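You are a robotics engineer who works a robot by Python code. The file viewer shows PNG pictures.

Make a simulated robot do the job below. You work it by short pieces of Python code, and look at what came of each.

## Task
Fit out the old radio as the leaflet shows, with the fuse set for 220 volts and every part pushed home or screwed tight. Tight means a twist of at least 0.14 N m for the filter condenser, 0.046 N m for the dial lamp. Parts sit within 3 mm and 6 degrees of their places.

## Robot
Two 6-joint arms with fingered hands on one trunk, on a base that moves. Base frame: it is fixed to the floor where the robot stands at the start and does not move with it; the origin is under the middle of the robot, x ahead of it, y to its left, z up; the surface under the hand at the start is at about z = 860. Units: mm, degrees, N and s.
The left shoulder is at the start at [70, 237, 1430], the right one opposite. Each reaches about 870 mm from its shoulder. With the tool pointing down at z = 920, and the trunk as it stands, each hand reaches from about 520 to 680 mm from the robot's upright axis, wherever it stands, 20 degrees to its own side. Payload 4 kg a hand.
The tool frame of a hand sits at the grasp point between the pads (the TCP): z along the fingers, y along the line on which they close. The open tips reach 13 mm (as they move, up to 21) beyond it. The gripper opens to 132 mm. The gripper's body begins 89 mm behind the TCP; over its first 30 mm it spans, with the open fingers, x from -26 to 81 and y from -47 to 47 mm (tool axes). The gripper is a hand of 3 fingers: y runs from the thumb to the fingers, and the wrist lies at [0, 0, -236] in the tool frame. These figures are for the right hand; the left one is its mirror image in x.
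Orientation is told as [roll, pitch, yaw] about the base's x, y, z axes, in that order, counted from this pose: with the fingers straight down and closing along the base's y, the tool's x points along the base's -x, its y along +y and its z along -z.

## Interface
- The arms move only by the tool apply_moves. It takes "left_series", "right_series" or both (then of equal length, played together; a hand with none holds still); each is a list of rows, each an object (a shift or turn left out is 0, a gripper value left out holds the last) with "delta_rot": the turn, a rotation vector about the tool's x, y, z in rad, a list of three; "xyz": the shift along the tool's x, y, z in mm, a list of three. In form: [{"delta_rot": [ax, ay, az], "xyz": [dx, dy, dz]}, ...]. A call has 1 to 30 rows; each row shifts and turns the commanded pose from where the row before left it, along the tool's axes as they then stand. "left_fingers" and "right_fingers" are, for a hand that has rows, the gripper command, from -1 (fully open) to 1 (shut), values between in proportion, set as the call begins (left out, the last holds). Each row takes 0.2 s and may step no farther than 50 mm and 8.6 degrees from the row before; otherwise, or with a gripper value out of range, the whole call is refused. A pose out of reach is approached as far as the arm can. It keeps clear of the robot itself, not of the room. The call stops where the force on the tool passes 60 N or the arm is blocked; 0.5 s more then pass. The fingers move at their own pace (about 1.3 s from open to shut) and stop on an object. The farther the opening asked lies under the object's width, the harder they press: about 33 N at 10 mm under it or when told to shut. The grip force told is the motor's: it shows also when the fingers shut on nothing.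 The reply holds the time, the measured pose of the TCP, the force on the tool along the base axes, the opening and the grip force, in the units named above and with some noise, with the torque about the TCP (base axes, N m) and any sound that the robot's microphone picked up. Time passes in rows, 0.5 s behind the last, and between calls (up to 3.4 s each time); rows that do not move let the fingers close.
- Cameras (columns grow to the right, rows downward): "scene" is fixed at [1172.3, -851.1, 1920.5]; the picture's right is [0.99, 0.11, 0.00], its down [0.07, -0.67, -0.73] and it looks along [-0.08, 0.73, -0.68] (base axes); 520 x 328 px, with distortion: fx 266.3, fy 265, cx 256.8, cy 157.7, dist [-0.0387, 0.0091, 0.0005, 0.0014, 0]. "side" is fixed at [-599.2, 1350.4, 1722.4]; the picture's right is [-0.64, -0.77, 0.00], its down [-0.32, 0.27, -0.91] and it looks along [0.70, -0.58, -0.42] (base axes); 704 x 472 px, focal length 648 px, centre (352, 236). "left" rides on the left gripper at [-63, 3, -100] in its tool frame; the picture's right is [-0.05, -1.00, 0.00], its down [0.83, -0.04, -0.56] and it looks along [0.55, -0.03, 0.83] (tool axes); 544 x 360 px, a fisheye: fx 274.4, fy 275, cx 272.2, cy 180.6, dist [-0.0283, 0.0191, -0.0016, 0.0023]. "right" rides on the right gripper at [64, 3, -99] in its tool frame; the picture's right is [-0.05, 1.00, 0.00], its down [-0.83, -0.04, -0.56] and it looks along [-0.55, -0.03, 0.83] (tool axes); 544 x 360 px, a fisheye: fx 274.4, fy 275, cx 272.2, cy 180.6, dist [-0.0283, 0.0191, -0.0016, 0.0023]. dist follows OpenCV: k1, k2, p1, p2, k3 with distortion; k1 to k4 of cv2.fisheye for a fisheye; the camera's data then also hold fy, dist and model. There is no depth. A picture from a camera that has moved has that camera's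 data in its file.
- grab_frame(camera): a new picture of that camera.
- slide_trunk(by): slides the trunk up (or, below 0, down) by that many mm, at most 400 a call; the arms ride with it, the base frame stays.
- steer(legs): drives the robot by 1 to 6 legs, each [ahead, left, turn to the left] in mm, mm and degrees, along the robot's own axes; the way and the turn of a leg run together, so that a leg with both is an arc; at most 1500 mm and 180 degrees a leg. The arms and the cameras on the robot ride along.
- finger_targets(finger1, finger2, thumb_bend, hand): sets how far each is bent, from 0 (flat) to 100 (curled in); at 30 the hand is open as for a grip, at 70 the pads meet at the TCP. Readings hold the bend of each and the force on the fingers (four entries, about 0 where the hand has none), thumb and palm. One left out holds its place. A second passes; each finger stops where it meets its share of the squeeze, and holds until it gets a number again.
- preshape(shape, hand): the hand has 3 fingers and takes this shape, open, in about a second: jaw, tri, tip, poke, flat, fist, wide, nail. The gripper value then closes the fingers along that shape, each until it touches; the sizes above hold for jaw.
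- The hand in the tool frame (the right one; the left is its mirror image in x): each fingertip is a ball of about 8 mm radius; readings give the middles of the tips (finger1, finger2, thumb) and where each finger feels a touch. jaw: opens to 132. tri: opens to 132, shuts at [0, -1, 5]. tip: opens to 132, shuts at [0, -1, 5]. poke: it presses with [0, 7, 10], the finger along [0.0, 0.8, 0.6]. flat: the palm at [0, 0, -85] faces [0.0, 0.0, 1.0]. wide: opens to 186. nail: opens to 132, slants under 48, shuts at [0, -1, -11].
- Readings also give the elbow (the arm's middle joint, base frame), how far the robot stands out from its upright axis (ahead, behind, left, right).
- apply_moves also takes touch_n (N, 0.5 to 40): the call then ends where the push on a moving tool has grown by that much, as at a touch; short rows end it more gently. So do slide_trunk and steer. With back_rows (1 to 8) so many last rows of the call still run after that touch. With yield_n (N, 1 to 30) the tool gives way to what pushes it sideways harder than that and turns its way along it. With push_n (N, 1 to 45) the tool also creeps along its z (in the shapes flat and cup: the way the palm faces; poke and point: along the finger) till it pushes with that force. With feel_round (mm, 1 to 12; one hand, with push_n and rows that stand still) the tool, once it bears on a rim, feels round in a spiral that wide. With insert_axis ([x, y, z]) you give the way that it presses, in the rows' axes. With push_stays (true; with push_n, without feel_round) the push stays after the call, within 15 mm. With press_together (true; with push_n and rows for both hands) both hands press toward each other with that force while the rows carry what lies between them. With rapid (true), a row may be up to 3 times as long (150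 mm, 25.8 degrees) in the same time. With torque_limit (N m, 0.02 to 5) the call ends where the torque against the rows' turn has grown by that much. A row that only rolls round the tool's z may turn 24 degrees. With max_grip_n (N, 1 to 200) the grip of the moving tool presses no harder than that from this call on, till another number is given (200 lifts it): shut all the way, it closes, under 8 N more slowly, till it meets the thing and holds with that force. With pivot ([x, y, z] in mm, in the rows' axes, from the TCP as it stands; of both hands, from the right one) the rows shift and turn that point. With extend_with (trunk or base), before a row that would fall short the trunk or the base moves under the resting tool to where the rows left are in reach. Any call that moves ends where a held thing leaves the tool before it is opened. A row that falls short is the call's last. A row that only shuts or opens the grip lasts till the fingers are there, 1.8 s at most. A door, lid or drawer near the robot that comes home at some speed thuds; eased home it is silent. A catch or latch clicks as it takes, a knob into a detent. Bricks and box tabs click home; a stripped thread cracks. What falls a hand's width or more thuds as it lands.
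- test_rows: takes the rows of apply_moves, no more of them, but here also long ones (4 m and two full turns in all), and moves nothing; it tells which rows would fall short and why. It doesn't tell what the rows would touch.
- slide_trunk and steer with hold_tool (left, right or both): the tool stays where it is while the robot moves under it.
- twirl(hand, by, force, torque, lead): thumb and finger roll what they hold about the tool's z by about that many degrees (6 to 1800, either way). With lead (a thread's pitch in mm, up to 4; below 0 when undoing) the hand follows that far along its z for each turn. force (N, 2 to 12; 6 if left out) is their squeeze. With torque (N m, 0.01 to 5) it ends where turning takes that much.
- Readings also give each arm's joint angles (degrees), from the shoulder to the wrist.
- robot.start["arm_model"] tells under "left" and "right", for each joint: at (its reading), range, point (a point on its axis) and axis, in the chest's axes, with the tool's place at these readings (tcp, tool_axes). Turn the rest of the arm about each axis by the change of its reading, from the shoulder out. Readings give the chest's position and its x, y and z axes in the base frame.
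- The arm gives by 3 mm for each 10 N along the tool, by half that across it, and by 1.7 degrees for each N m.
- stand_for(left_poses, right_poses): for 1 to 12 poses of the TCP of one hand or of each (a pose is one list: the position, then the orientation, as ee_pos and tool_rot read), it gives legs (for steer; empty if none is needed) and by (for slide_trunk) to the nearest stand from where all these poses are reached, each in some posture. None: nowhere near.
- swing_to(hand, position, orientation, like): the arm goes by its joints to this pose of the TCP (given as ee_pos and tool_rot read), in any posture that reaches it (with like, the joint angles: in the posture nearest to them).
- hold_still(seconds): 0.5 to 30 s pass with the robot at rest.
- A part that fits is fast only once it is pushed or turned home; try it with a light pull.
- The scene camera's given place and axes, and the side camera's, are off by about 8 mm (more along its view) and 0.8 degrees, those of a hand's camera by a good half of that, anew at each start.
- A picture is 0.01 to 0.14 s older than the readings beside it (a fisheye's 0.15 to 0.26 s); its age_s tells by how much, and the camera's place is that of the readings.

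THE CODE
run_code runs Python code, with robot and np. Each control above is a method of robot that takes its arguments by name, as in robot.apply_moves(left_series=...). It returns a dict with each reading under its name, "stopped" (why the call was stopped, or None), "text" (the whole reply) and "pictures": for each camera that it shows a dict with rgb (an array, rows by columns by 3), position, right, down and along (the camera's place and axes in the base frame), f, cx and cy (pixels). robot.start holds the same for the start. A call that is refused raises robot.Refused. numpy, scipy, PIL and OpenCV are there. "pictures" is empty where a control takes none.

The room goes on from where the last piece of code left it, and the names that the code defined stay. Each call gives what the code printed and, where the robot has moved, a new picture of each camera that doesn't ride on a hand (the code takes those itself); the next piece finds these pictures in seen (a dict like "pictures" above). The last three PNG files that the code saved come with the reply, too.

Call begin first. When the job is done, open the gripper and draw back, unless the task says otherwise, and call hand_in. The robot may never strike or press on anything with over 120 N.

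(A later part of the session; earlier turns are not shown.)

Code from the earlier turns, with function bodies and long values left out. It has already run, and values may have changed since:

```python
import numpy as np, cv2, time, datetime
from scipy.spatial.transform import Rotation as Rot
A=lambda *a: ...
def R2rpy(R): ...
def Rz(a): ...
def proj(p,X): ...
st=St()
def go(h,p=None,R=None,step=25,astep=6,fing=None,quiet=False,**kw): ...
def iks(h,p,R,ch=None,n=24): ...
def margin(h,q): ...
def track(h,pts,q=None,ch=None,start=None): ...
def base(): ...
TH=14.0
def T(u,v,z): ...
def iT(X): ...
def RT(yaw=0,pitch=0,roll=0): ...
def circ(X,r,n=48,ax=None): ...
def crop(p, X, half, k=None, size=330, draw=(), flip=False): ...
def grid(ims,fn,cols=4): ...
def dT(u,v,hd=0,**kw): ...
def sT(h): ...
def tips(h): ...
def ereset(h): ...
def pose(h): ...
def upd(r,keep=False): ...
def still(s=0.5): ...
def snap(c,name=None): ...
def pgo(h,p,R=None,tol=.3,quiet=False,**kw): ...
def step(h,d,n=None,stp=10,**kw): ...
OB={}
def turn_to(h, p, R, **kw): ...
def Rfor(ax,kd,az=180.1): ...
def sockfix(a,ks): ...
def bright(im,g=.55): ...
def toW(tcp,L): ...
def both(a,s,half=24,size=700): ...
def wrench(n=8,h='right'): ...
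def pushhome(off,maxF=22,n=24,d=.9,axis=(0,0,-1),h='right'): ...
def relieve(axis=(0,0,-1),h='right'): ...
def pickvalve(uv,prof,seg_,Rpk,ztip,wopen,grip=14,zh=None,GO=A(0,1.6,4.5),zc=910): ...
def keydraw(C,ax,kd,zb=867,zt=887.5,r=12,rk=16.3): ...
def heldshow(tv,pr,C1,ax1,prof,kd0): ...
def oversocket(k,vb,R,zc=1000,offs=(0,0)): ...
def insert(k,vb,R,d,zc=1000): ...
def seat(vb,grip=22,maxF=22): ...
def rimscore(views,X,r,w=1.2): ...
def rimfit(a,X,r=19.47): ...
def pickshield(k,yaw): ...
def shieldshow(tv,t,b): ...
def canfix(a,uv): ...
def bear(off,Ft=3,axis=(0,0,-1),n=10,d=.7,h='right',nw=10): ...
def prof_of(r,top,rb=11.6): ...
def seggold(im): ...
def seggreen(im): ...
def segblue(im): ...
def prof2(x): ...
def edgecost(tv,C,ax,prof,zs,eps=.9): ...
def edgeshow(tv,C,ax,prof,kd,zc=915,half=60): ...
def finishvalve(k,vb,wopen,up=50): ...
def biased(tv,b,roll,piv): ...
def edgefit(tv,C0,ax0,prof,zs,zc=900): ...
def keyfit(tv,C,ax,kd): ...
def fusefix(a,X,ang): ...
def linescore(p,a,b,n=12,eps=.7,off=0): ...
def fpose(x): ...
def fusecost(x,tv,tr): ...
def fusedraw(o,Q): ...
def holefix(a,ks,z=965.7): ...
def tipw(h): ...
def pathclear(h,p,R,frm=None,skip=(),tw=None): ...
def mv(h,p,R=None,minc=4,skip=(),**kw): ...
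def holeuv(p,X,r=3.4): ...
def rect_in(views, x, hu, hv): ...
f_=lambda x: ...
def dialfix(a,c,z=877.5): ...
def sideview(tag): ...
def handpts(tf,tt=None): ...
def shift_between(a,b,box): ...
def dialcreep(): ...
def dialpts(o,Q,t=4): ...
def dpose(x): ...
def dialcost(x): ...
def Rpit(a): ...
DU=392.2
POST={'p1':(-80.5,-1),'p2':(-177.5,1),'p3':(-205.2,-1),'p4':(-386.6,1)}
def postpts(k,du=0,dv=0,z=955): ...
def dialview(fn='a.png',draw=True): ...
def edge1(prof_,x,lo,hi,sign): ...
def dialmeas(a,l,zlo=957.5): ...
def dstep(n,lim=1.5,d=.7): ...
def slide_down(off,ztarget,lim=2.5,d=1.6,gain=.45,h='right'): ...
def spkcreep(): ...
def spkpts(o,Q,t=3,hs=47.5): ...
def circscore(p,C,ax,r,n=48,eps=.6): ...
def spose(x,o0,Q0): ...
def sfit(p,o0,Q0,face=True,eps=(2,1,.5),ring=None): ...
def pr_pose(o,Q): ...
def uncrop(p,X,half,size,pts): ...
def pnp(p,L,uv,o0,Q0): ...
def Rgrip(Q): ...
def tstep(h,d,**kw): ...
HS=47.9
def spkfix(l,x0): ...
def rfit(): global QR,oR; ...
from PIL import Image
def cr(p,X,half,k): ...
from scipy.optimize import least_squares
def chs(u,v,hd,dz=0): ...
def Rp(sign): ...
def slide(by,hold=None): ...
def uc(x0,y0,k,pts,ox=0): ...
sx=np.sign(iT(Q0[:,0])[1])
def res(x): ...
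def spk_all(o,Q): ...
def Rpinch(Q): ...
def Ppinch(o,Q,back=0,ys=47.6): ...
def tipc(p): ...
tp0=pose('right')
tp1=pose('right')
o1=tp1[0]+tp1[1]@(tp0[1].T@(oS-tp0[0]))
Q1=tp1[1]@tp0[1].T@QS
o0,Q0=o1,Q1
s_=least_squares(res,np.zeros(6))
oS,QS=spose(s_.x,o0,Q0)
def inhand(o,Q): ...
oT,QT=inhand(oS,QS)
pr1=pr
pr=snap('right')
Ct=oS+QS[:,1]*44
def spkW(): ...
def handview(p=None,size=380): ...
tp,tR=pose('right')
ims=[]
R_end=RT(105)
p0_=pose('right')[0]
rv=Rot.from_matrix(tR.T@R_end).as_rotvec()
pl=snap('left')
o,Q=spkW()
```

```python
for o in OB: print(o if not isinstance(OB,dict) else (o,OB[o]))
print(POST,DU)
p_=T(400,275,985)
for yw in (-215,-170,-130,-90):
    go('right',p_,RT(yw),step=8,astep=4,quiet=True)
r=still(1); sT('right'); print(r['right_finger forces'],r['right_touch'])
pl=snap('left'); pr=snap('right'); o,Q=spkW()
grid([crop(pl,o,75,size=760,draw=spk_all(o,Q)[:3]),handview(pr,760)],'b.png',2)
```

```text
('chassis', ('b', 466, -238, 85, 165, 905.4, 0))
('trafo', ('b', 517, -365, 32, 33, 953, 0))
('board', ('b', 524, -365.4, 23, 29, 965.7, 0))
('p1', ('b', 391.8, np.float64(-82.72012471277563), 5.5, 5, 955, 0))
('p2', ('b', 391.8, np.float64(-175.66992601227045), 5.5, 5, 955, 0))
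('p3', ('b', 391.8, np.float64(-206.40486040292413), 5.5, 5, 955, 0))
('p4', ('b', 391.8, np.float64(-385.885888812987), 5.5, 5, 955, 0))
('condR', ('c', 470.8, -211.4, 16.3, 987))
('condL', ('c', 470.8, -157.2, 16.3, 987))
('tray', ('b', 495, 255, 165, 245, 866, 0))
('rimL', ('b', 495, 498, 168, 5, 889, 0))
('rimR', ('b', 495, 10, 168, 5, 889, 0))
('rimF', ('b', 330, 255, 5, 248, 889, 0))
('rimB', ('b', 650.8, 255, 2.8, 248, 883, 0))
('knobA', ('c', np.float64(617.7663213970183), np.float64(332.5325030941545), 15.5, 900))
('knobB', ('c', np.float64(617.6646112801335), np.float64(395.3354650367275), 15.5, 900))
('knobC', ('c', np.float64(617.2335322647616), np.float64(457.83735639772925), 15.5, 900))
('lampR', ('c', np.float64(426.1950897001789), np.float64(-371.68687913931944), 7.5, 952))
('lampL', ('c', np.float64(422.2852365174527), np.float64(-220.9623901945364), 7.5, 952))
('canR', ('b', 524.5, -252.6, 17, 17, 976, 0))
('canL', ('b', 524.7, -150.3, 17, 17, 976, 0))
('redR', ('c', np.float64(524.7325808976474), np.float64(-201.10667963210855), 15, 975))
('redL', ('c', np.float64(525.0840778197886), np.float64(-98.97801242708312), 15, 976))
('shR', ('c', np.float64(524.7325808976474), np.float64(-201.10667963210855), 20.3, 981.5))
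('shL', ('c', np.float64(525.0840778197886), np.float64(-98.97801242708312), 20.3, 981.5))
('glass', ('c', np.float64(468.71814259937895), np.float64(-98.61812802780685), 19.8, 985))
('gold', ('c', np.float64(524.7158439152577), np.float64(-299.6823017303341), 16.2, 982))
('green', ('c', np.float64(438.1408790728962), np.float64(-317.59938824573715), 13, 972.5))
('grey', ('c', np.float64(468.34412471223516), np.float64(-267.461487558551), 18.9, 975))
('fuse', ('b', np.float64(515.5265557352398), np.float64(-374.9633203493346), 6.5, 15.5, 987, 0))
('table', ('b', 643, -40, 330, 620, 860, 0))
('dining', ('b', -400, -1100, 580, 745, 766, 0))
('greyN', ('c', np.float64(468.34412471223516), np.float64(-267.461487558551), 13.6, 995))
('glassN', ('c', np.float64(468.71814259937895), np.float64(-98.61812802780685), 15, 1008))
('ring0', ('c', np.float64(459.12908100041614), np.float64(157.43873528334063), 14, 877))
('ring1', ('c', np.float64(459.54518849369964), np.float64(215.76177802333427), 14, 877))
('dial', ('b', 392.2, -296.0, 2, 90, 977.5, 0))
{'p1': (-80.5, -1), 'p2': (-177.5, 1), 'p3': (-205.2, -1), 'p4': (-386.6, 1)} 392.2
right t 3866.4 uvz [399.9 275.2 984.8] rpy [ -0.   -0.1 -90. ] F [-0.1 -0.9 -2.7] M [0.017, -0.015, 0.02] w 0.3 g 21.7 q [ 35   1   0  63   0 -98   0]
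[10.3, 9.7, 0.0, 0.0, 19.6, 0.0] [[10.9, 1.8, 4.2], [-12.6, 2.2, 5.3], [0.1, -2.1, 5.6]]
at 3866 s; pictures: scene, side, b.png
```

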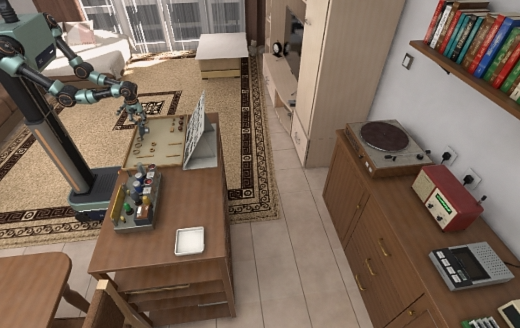

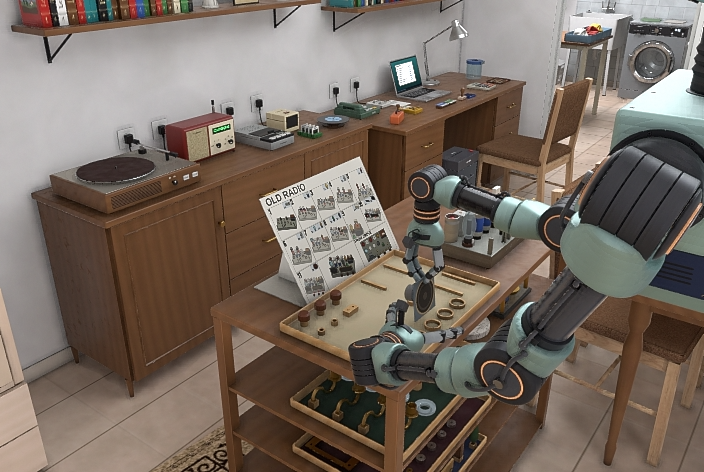

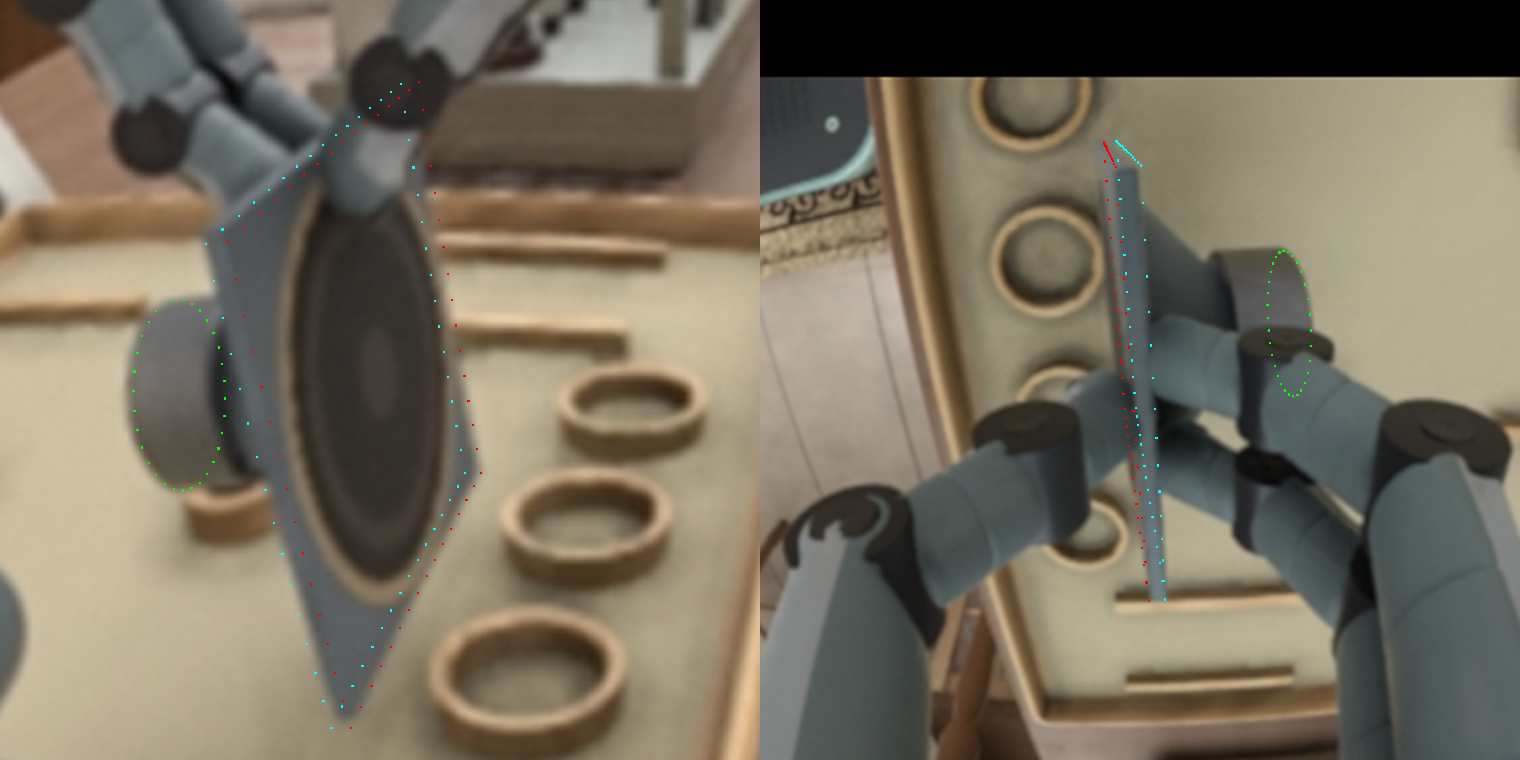

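```python
oL,QL=sfit(pl,o,Q,eps=(1.5,1,.6),ring=41.0)
print('left only'); inhand(oL,QL)
o0,Q0=o,Q
tp,tR=pose('right')
# which end is nearest the right camera: +x of the tool
s1=np.sign(Q[:,0]@tR[:,0])
Lr=[[s1*HS,-HS,0],[s1*HS,HS,0],[s1*HS,HS,3.5],[-s1*HS,HS,0],[-s1*HS,HS,3.5]]
ur=uncrop(pr,tp+tR@A(8,0,4),72,760,A([(1094,142),(1114,169),(1138,167),(1151,601),(1166,600)])-A(760,0))
Ll=[[s1*HS,HS,0],[s1*HS,-HS,0],[-s1*HS,-HS,0]]; ul=uncrop(pl,o,75,760,[(224,233),(350,718),(478,468)])
s_=least_squares(res,np.zeros(6)); print(s_.fun.round(1)); oS,QS=spose(s_.x,o0,Q0)
print('both'); inhand(oS,QS)
def res2(x):
    o,Q=spose(x[:6],o0,Q0); return np.r_[(proj(pl,x[6:9]+o+A(Ll)@Q.T)-ul).ravel(),(proj(pr,o+A(Lr)@Q.T)-ur).ravel(),x[6:9]*.3]
s_=least_squares(res2,np.zeros(9)); print(s_.fun.round(1),iT(s_.x[6:9])); oS,QS=spose(s_.x[:6],o0,Q0)
oT,QT=inhand(oS,QS)
grid([crop(pl,oL,75,size=760,draw=spk_all(oL,QL)[:1]+[circ(oL,41,48,QL[:,2])]),handview(pr,760)],'b.png',2)
```

```text
left only
centre in tool [ 4.2 -5.1 46.4] tilt [6.8 0.5 1. ] tips in spk [[8.0, 43.0, 6.9], [-15.7, 43.0, 7.6], [-4.3, 42.1, -7.7]]
[ 0.7 -0.2  1.4  1.2  1.1  0.8  1.3 -0.8  0.4 -0.2 -0.4 -0.1  0.4  0.9  0.2  0.5]
both
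centre in tool [ 1.5 -6.5 46.4] tilt [ 6.6  1.4 -0.5] tips in spk [[11.1, 42.9, 8.6], [-12.6, 43.2, 8.7], [-0.9, 42.2, -6.3]]
[-0.7 -0.2  0.6  0.2  0.4  0.1  0.6 -0.1  0.3 -0.  -0.6  0.1  0.2  0.2 -0.  -0.2  0.8 -0.3  0.1] [ 2.21 -1.59  0.27]
centre in tool [ 1.2 -6.9 47.2] tilt [ 6.9  1.2 -0.5] tips in spk [[11.3, 43.8, 8.7], [-12.4, 44.0, 8.8], [-0.7, 43.0, -6.2]]
at 3866 s; pictures: b.png
```

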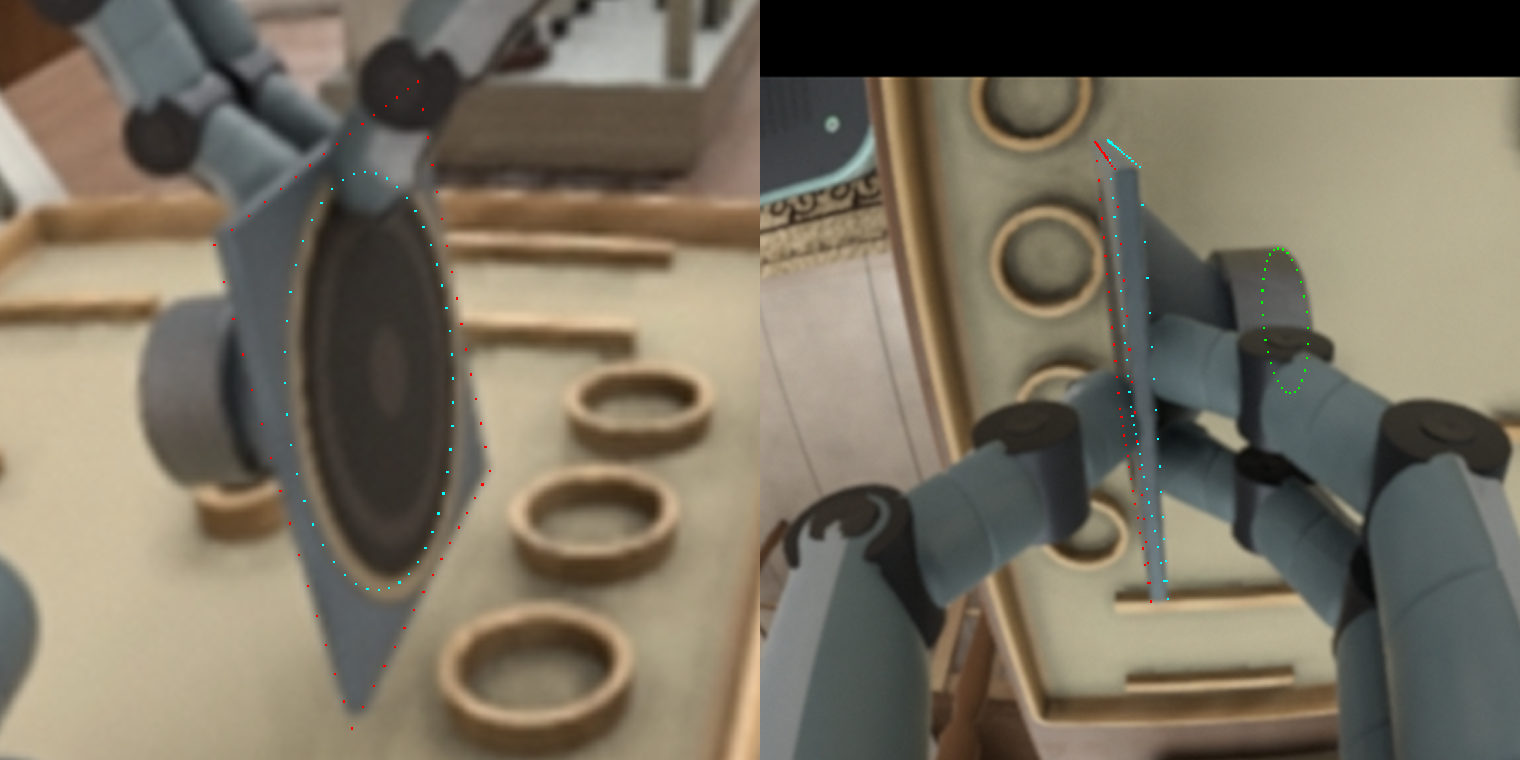

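```python
Qd=np.stack([T(0,1,0),A(0,0,1),T(1,0,0)],1)
def spk_tool(u,v,zb,Qw=None):
    Qw=Qd if Qw is None else Qw
    R=Qw@QT.T; o=T(u,v,zb)+Qw@A(0,HS,-1.75); return o-R@oT,R      # (u,v,zb): middle of the lower edge, mid thickness
print(iT(spk_tool(392.2,-129,965)[0]),R2rpy(Rz(-TH)@spk_tool(392.2,-129,965)[1]))
for dz in (0,-40,-70):
  for bu,bv in ((-150,90),(-180,90),(-150,60)):
    c=chs(bu,bv,0,dz); out=[]
    for zb in (967,905):
        s=iks('right',*spk_tool(392.2,-129,zb),c,n=8); out.append([(np.round(q,0).astype(int).tolist(),round(margin('right',q))) for q in s][:1])
    s=iks('left',T(392,bv-60,985),RT(-90,-80),c,n=8); out.append([(np.round(q,0).astype(int).tolist(),round(margin('left',q))) for q in s][:1])
    print(dz,bu,bv,out)
```

```text
[ 391.62 -129.3  1060.57] [  6.94  -1.15 -90.57]
0 -150 90 [[([20, -2, 0, 91, -3, -105, 0], 10)], [([18, -2, 0, 83, -2, -94, 1], 21)], []]
0 -180 90 [[([25, -2, 0, 83, -2, -102, 1], 13)], [([23, -2, 0, 75, -2, -92, 1], 21)], []]
0 -150 60 [[([20, -7, 0, 91, -8, -104, 0], 11)], [([18, -6, 0, 83, -7, -94, 1], 17)], []]
-40 -150 90 [[([22, -2, 0, 96, -3, -111, 0], 4)], [([19, -2, 0, 89, -3, -101, 0], 14)], []]
-40 -180 90 [[([27, -2, 0, 88, -2, -108, 0], 7)], [([24, -2, 0, 81, -2, -98, 1], 17)], []]
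-40 -150 60 [[([22, -7, 0, 95, -8, -111, 0], 4)], [([19, -7, 0, 88, -7, -101, 1], 14)], []]
-70 -150 90 [[], [([20, -2, 0, 92, -3, -106, 0], 9)], [([31, -7, 0, 37, 76, -80, -20], 16)]]
-70 -180 90 [[([29, -2, 0, 90, -3, -113, 0], 2)], [([25, -2, 0, 84, -2, -103, 1], 12)], []]
-70 -150 60 [[], [([20, -7, 0, 92, -8, -105, 0], 10)], [([31, -7, 0, 37, 76, -80, -20], 16)]]
at 3866 s; pictures: none, as the robot has not moved
```

```python
c=chs(-160,60,0,-42)
for yw,pt in ((-90,-80),(-90,-65),(-90,-50),(-75,-70)):
  for v,z in ((0,1000),(0,1030),(30,1000),(30,1030),(60,1000)):
    s=iks('left',T(392,v,z),RT(yw,pt),c,n=6); 
    if s: print(yw,pt,v,z,[(np.round(q,0).astype(int).tolist(),round(margin('left',q))) for q in s][:1])
print(iks('right',*spk_tool(392.2,-129,967),c,n=8))
```

```text
-90 -80 0 1000 [([41, -7, 0, 16, 79, -78, -31], 14)]
-90 -80 0 1030 [([32, -7, 0, 39, 75, -81, -17], 16)]
-90 -80 30 1000 [([38, -4, 0, 23, 79, -81, -28], 19)]
-90 -80 30 1030 [([31, -4, 0, 41, 77, -84, -17], 19)]
-90 -80 60 1000 [([37, -1, 0, 25, 80, -84, -27], 22)]
-90 -65 0 1000 [([29, -10, 0, 48, 57, -79, -8], 13)]
-90 -65 0 1030 [([27, -10, 0, 57, 56, -83, -2], 13)]
-90 -65 30 1000 [([28, -7, 0, 51, 59, -82, -8], 16)]
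-90 -65 30 1030 [([26, -7, 0, 59, 58, -85, -2], 16)]
-90 -65 60 1000 [([28, -4, 0, 52, 62, -84, -8], 19)]
-90 -50 0 1000 [([27, -14, 0, 59, 37, -83, 3], 9)]
-90 -50 0 1030 [([27, -15, 0, 65, 35, -87, 7], 8)]
-90 -50 30 1000 [([26, -11, 0, 62, 39, -85, 3], 12)]
-90 -50 30 1030 [([26, -12, 0, 68, 38, -90, 6], 11)]
-90 -50 60 1000 [([26, -8, 0, 64, 42, -87, 2], 15)]
-75 -70 0 1000 [([16, -11, 0, 64, 61, -68, -2], 12)]
-75 -70 0 1030 [([15, -12, 0, 71, 58, -71, 3], 11)]
-75 -70 30 1000 [([16, -7, 0, 65, 64, -70, -2], 16)]
-75 -70 30 1030 [([15, -8, 0, 72, 61, -73, 4], 15)]
-75 -70 60 1000 [([15, -4, 0, 66, 67, -72, -2], 19)]
[array([  23.95,   -7.17,    0.  ,   92.79,   -7.95, -110.12,   -0.1 ])]
at 3866 s; pictures: none, as the robot has not moved
```

```python
b=iT((*base()[:2],0)); print(b)
go('left',T(b[0]+552,b[1]-35,1012),RT(-90,-70),quiet=True)
p_,R_=spk_tool(b[0]+565,b[1]-200,902); go('right',p_,R_,step=8,astep=2.5,quiet=True)
sT('right'); sT('left')
dT(-160,290)
r=still(1); sT('right'); print(r['right_finger forces'],r['right_touch'])
pl=snap('left'); pr=snap('right'); o,Q=spkW()
grid([crop(pl,o,75,size=760,draw=spk_all(o,Q)[:3]),handview(pr,760)],'b.png',2)
```

```text
[-197.82  515.26    0.  ]
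right t 3869.6 uvz [366.9 315.1 997.4] rpy [  6.9  -1.1 -90.6] F [-0.4  1.  -2.1] M [0.012, 0.007, 0.0] w 0.3 g 21.9 q [  23   -6    0   84   -6 -100    1]
left t 3869.6 uvz [ 354.2  480.1 1011.8] rpy [ -0.1 -70.1 -89.8] F [ 0.1 -0.4  0.9] M [0.022, 0.046, -0.01] w 132.3 g 0.0 q [ 28  -6   0  50  66 -82 -10]
base [-228.8  248.    14.4]
base uv [-162.01  295.99]
right t 3873.0 uvz [406.4  91.7 998.6] rpy [  7.1  -1.1 -90.4] F [ 0.1  0.5 -2.9] M [-0.002, 0.032, 0.0] w 0.3 g 22.0 q [  23   -7    0   84   -9 -100    1]
[10.3, 10.4, 0.1, 0.1, 20.6, 0.1] [[11.5, 2.0, 4.7], [-12.7, 2.1, 4.7], [0.4, -1.4, 4.3]]
at 3873 s; pictures: scene, side, b.png
```

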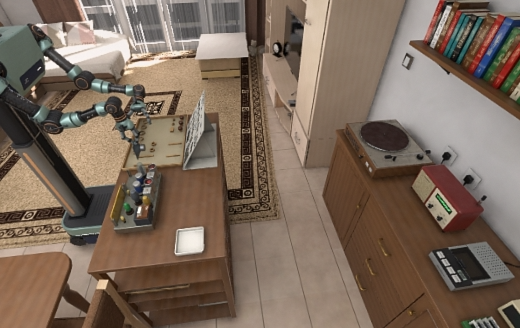

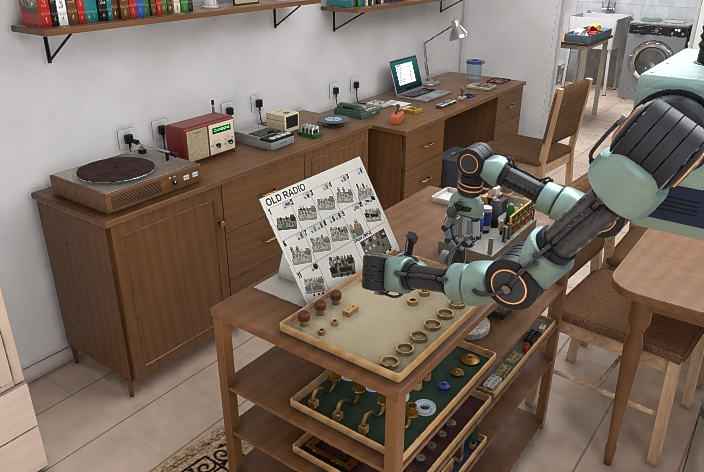

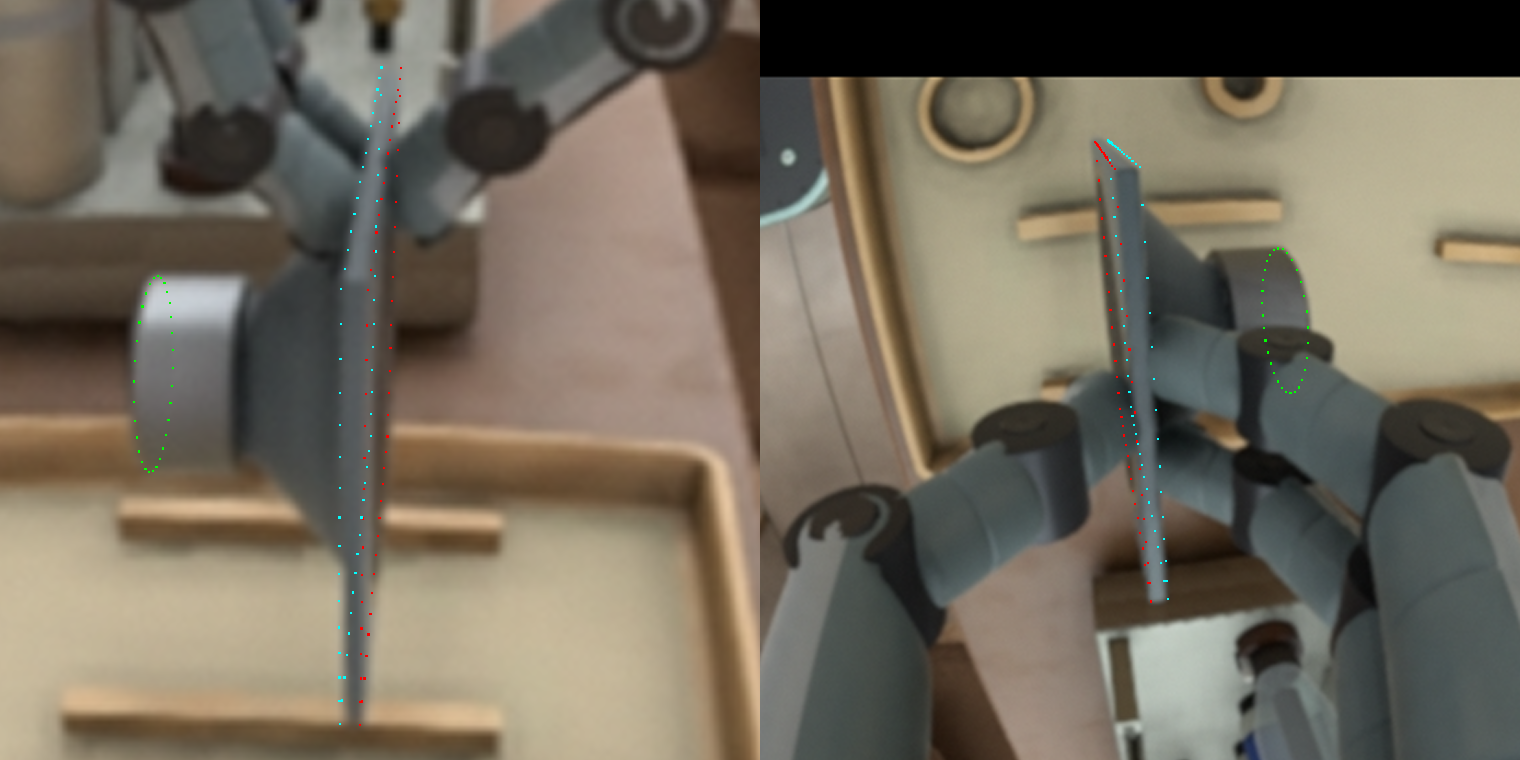

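```python
b=iT((*base()[:2],0))
p_,R_=spk_tool(b[0]+552,b[1]-178,969); print(track('right',[(p_,R_)])); go('right',p_,R_,step=8,astep=2.5,quiet=True); sT('right')
dT(-160,62)
r=still(1); sT('right'); sT('left'); print(r['right_finger forces'],r['right_touch'])
pgo('right',*spk_tool(392.2,-129,964),quiet=True)
tl=iT(pose('left')[0]); pgo('left',T(392.2,10,1012),RT(-90,-70),quiet=True)
still(1)
pl=snap('left'); pr=snap('right'); o,Q=spkW()
def posts(): 
    out=[]
    for k in ('p1','p2','p3'):
        x=postpts(k); out.append(np.vstack(x) if isinstance(x,list) else x)
    return out
grid([crop(pl,T(392,-110,965),70,size=760,draw=spk_all(o,Q)[:2]+posts()),crop(pr,T(392,-125,960),75,size=760,draw=spk_all(o,Q)[:2]+posts())],'b.png',2)
```

```text
(array([  25.,  -11.,    0.,   92.,  -12., -110.,   -0.]), np.float64(4.5), np.float64(0.0))
  !! right hand out of reach, approached as far as the arm can: row 8 (row 8: the arm would meet the robot's body; short by 6.0 mm and 0.0 degrees)
right t 3874.8 uvz [ 393.8  110.7 1046.2] rpy [  7.1  -1.2 -90.3] F [-0.6 -0.8 -3.2] M [0.029, 0.034, 0.0] w 0.3 g 21.7 q [  23  -11    0   91  -13 -107    0]
  !! the right upper arm leant on something, up to 53 N
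  !! hardest press of base, trunk or arm so far: 53 N
base [-168.8   17.9   13.8]
base uv [-159.46   58.2 ]
  !! the right upper arm leant on something, up to 8 N
  !! hardest press of base, trunk or arm so far: 53 N
right t 3878.2 uvz [ 393.9 -130.1 1046. ] rpy [  7.1  -1.2 -90.9] F [-0.2 -0.3 -2.4] M [-0.056, -0.017, 0.01] w 0.3 g 21.8 q [  23  -12    0   92  -15 -108   -1]
left t 3878.2 uvz [ 392.1   18.3 1012.5] rpy [ -0.4 -70.1 -89.8] F [0.4 0.2 0.2] M [-0.017, -0.027, -0.03] w 132.3 g 0.2 q [ 28  -4   0  51  68 -84 -10]
[11.4, 8.7, 0.0, 0.1, 17.2, 0.0] [[10.2, 2.6, 3.0], [-9.8, 2.0, 12.4], [1.3, -1.7, 6.1]]
  !! the right upper arm leant on something, up to 21 N
  !! hardest press of base, trunk or arm so far: 53 N
  !! the right upper arm leant on something, up to 23 N
  !! hardest press of base, trunk or arm so far: 53 N
  !! the right upper arm leant on something, up to 23 N
  !! hardest press of base, trunk or arm so far: 53 N
  !! the right upper arm leant on something, up to 24 N
  !! hardest press of base, trunk or arm so far: 53 N
  !! the right upper arm leant on something, up to 25 N
  !! hardest press of base, trunk or arm so far: 53 N
  !! the right upper arm leant on something, up to 36 N
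  !! hardest press of base, trunk or arm so far: 53 N
  !! the right upper arm leant on something, up to 38 N
  !! hardest press of base, trunk or arm so far: 53 N
  !! the right upper arm leant on something, up to 38 N
  !! hardest press of base, trunk or arm so far: 53 N
  !! the right upper arm leant on something, up to 39 N
  !! hardest press of base, trunk or arm so far: 53 N
at 3883 s; hardest press of base, trunk or arm so far: 53 N; pictures: scene, side, b.png
```

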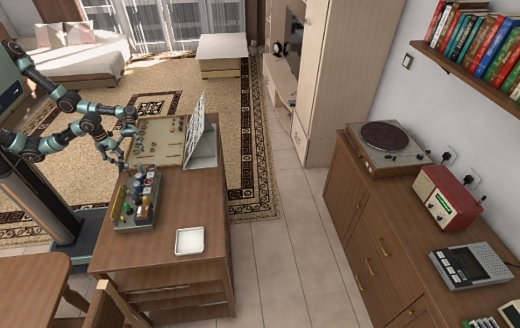

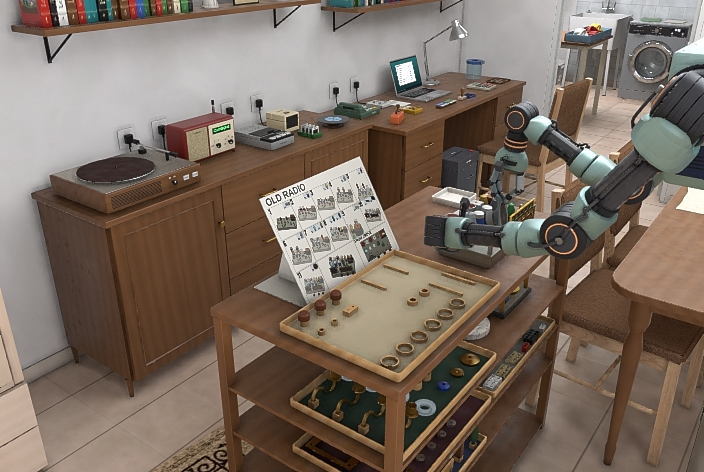

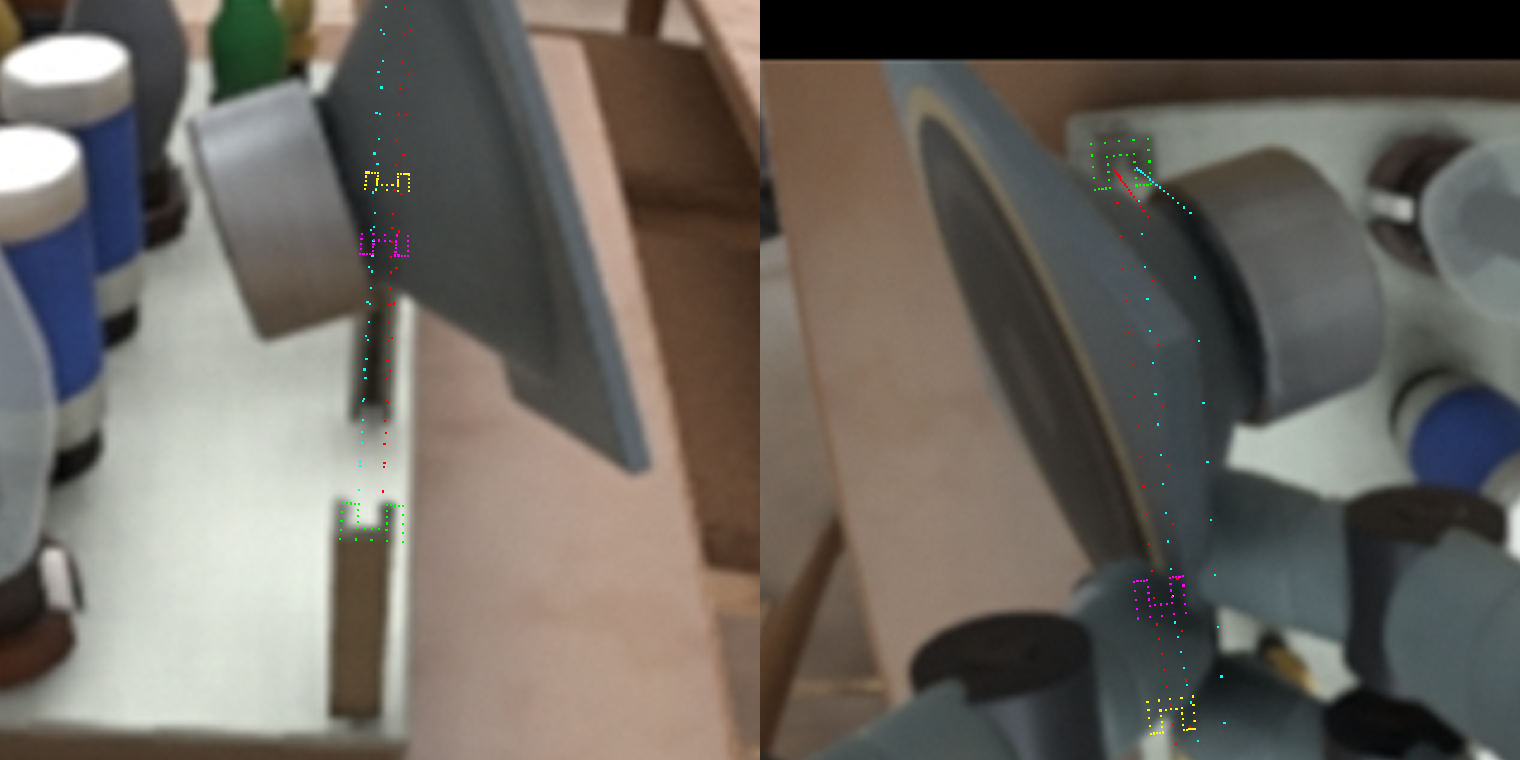

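```python
sT('right'); print(st.r['right_finger forces'],st.r['right_touch'])
r=robot.steer(legs=[[0,45,0]],hold_tool='right'); upd(r); ereset('right'); ereset('left')
print([l for l in r['text'].split('\n') if not l.startswith(('left_','right_'))])
r=still(1); sT('right'); print(wrench(3)); print(r['right_finger forces'],r['right_touch'])
pl=snap('left'); pr=snap('right')
Image.fromarray(pr['rgb']).resize((1088,720),Image.LANCZOS).save('a2.png')
Image.fromarray(pl['rgb']).resize((1088,720),Image.LANCZOS).save('a1.png')
```

```text
right t 3883.4 uvz [ 391.9 -131.2 1057.1] rpy [  6.9  -1.1 -90.6] F [ 0.7 -0.3 -2. ] M [-0.019, -0.036, -0.01] w 0.3 g 22.2 q [  23  -13    0   94  -16 -110   -1]
[11.4, 8.5, 0.0, 0.0, 17.2, 0.0] [[9.3, 2.0, 2.7], [-8.6, 2.5, 11.7], [0.9, -2.1, 5.7]]
  !! the right upper arm leant on something, up to 39 N
  !! hardest press of base, trunk or arm so far: 53 N
['t: 3885.2', 'the right upper arm leant on something, up to 39 N', 'trunk travel left (down, up): [-897.0, 43.0]', 'robot x, y, heading: [-180.1, 64.6, 13.7]', 'stands out: [633.0, 242.0, 274.0, 321.0]', 'chest position: [-166.6, 43.9, 1451.7]', 'chest axes: [[0.9713, 0.2378, -0.0031], [-0.2377, 0.9712, 0.0157], [0.0068, -0.0145, 0.9999]]', 'hardest press of base, trunk or arm so far: 53 N']
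  !! hardest press of base, trunk or arm so far: 53 N
right t 3886.2 uvz [ 390.8 -130.9 1058.1] rpy [  7.2  -1.2 -90.9] F [-0.5  0.1 -1.9] M [-0.082, -0.0, 0.0] w 0.3 g 22.4 q [  23   -5    0   95   -7 -111   -1]
  !! hardest press of base, trunk or arm so far: 53 N
  !! hardest press of base, trunk or arm so far: 53 N
  !! hardest press of base, trunk or arm so far: 53 N
(array([-0.04,  0.2 , -2.61]), array([-0.07,  0.01, -0.01]))
[12.1, 8.4, 0.1, 0.0, 17.6, 0.1] [[10.1, 1.5, 2.5], [-9.0, 2.4, 12.5], [1.5, -2.5, 6.1]]
at 3888 s; hardest press of base, trunk or arm so far: 53 N; pictures: scene, side, a2.png, a1.png
```

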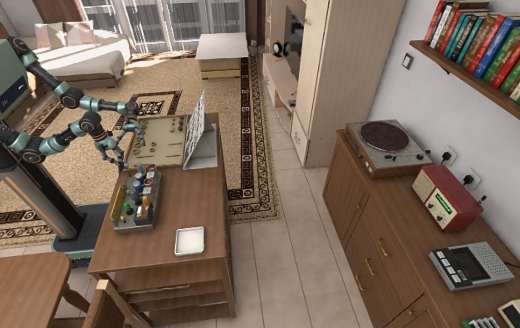

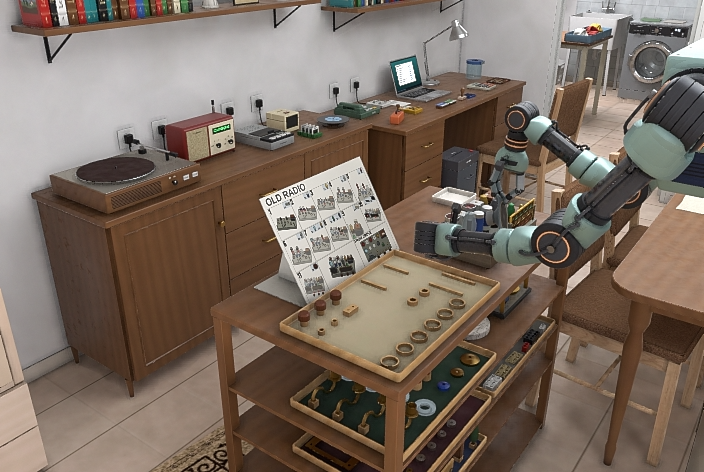

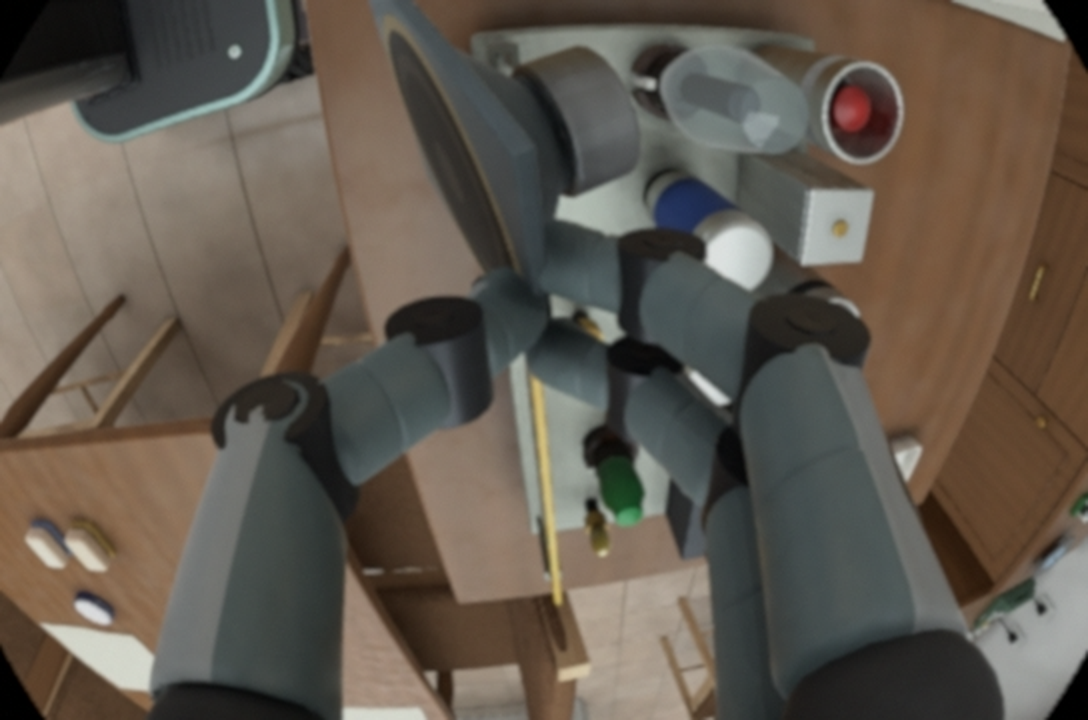

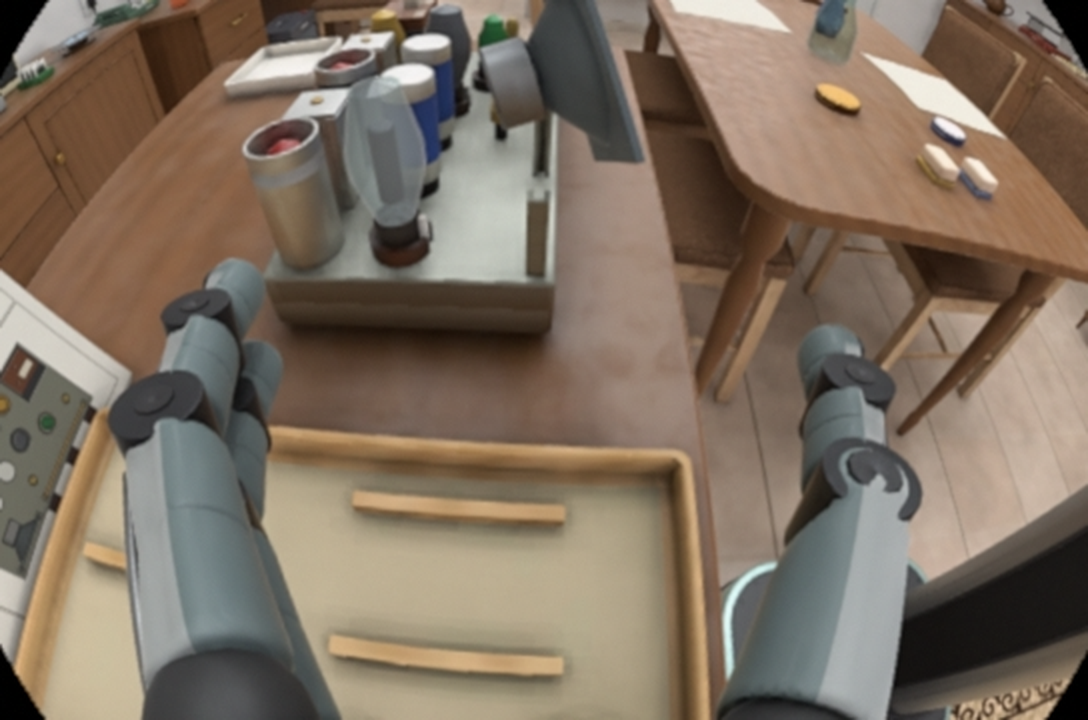

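```python
go('left',T(392,60,1050),RT(-90,-88),quiet=True); still(.6)
pl=snap('left'); pr=snap('right'); sT('right')
Xc=T(385,-105,1020)
grid([crop(pl,Xc,80,size=760),crop(pr,Xc,80,size=760)],'b.png',2)
```

```text
!! hardest press of base, trunk or arm so far: 53 N
  !! hardest press of base, trunk or arm so far: 53 N
right t 3889.9 uvz [ 390.7 -130.9 1058.1] rpy [  7.2  -1.2 -90.9] F [ 0.1 -0.4 -2. ] M [-0.073, -0.002, -0.01] w 0.3 g 22.2 q [  23   -5    0   96   -7 -111   -1]
at 3890 s; hardest press of base, trunk or arm so far: 53 N; pictures: scene, side, b.png
```

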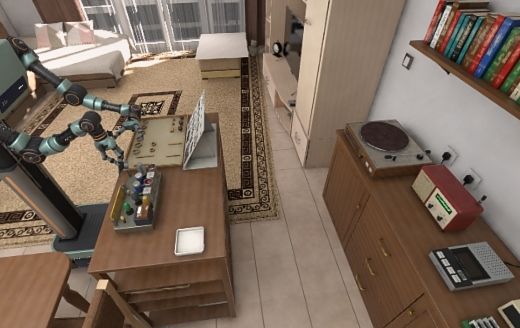

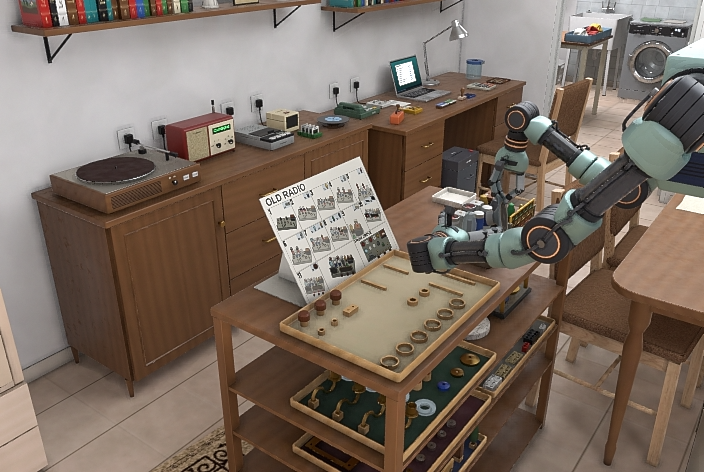

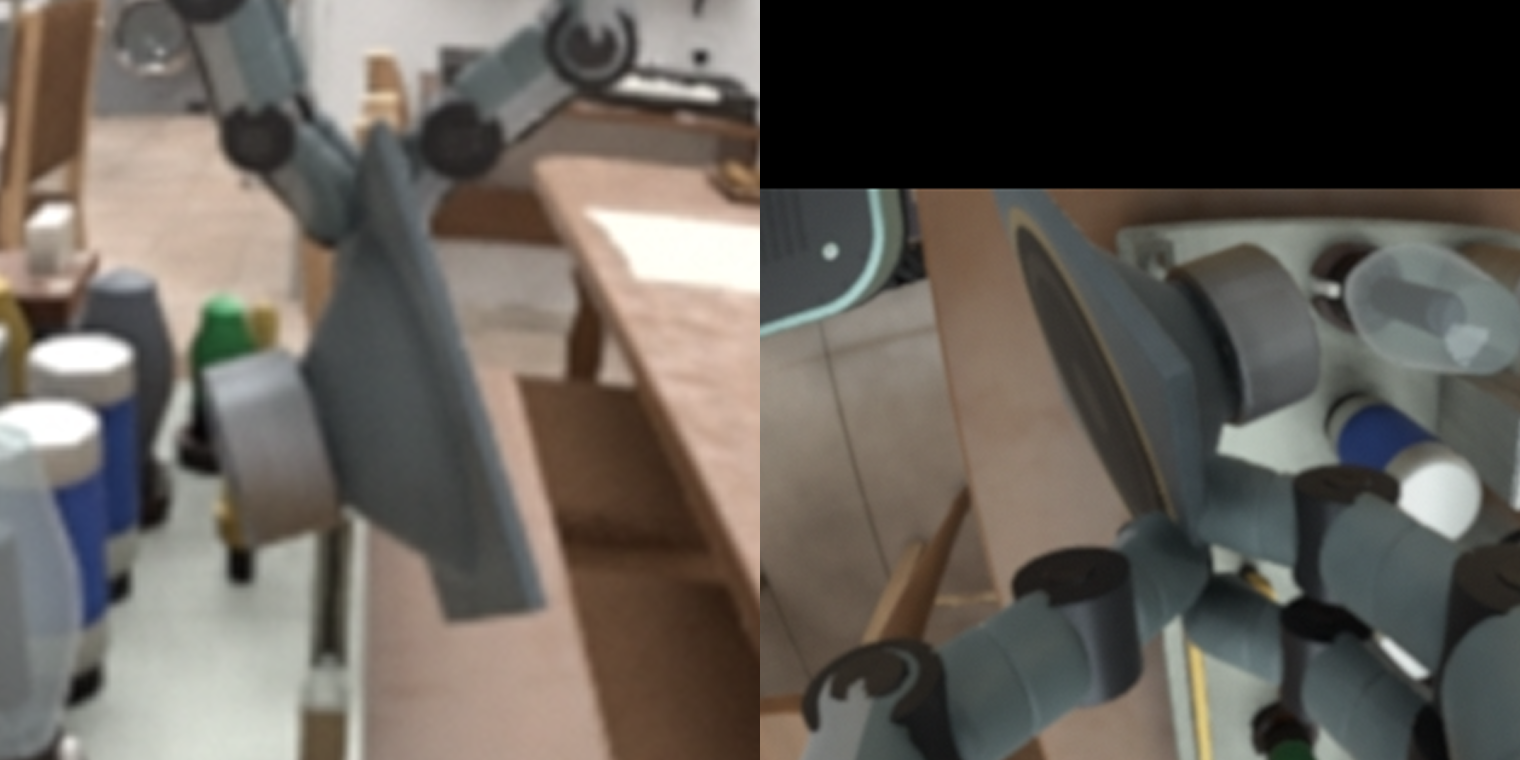

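```python
o0,Q0=spkW(); tp,tR=pose('right'); s1=np.sign(Q0[:,0]@tR[:,0])
Ll=[[s1*HS,HS,0],[s1*HS,-HS,0],[-s1*HS,-HS,3.5],[0,0,44.4]]; ul=uncrop(pl,Xc,80,760,[(386,122),(546,605),(446,618),(226,456)])
Lr=[[s1*HS,HS,0],[s1*HS,HS,3.5]]; ur=uncrop(pr,Xc,80,760,A([(1168,378),(1190,372)])-A(760,0))
s_=least_squares(res,np.zeros(6)); print(s_.fun.round(1)); oS,QS=spose(s_.x,o0,Q0)
inhand(oS,QS)
for l in [[1,1],[1,-1],[-1,-1],[-1,1]]: print(iT(oS+QS@A(l[0]*HS,l[1]*HS,0)))
grid([crop(pl,Xc,80,size=760,draw=spk_all(oS,QS)[:3]),crop(pr,Xc,80,size=760,draw=spk_all(oS,QS)[:3]+[circ(oS,41,48,QS[:,2])])],'b.png',2)
```

```text
[-0.3 -0.9 -0.1  0.9 -0.3 -0.2  0.6  0.5 -0.8  1.1  0.9 -1. ]
centre in tool [ 21.4 -21.9  40.9] tilt [25.8 32.  -8.5] tips in spk [[11.8, 44.4, 8.3], [-9.1, 54.5, -0.2], [1.5, 44.9, -6.3]]
[ 387.61  -91.7  1078.19]
[ 354.49  -47.03 1000.19]
[ 361.21 -128.7   950.56]
[ 394.33 -173.37 1028.56]
at 3890 s; hardest press of base, trunk or arm so far: 53 N; pictures: b.png
```

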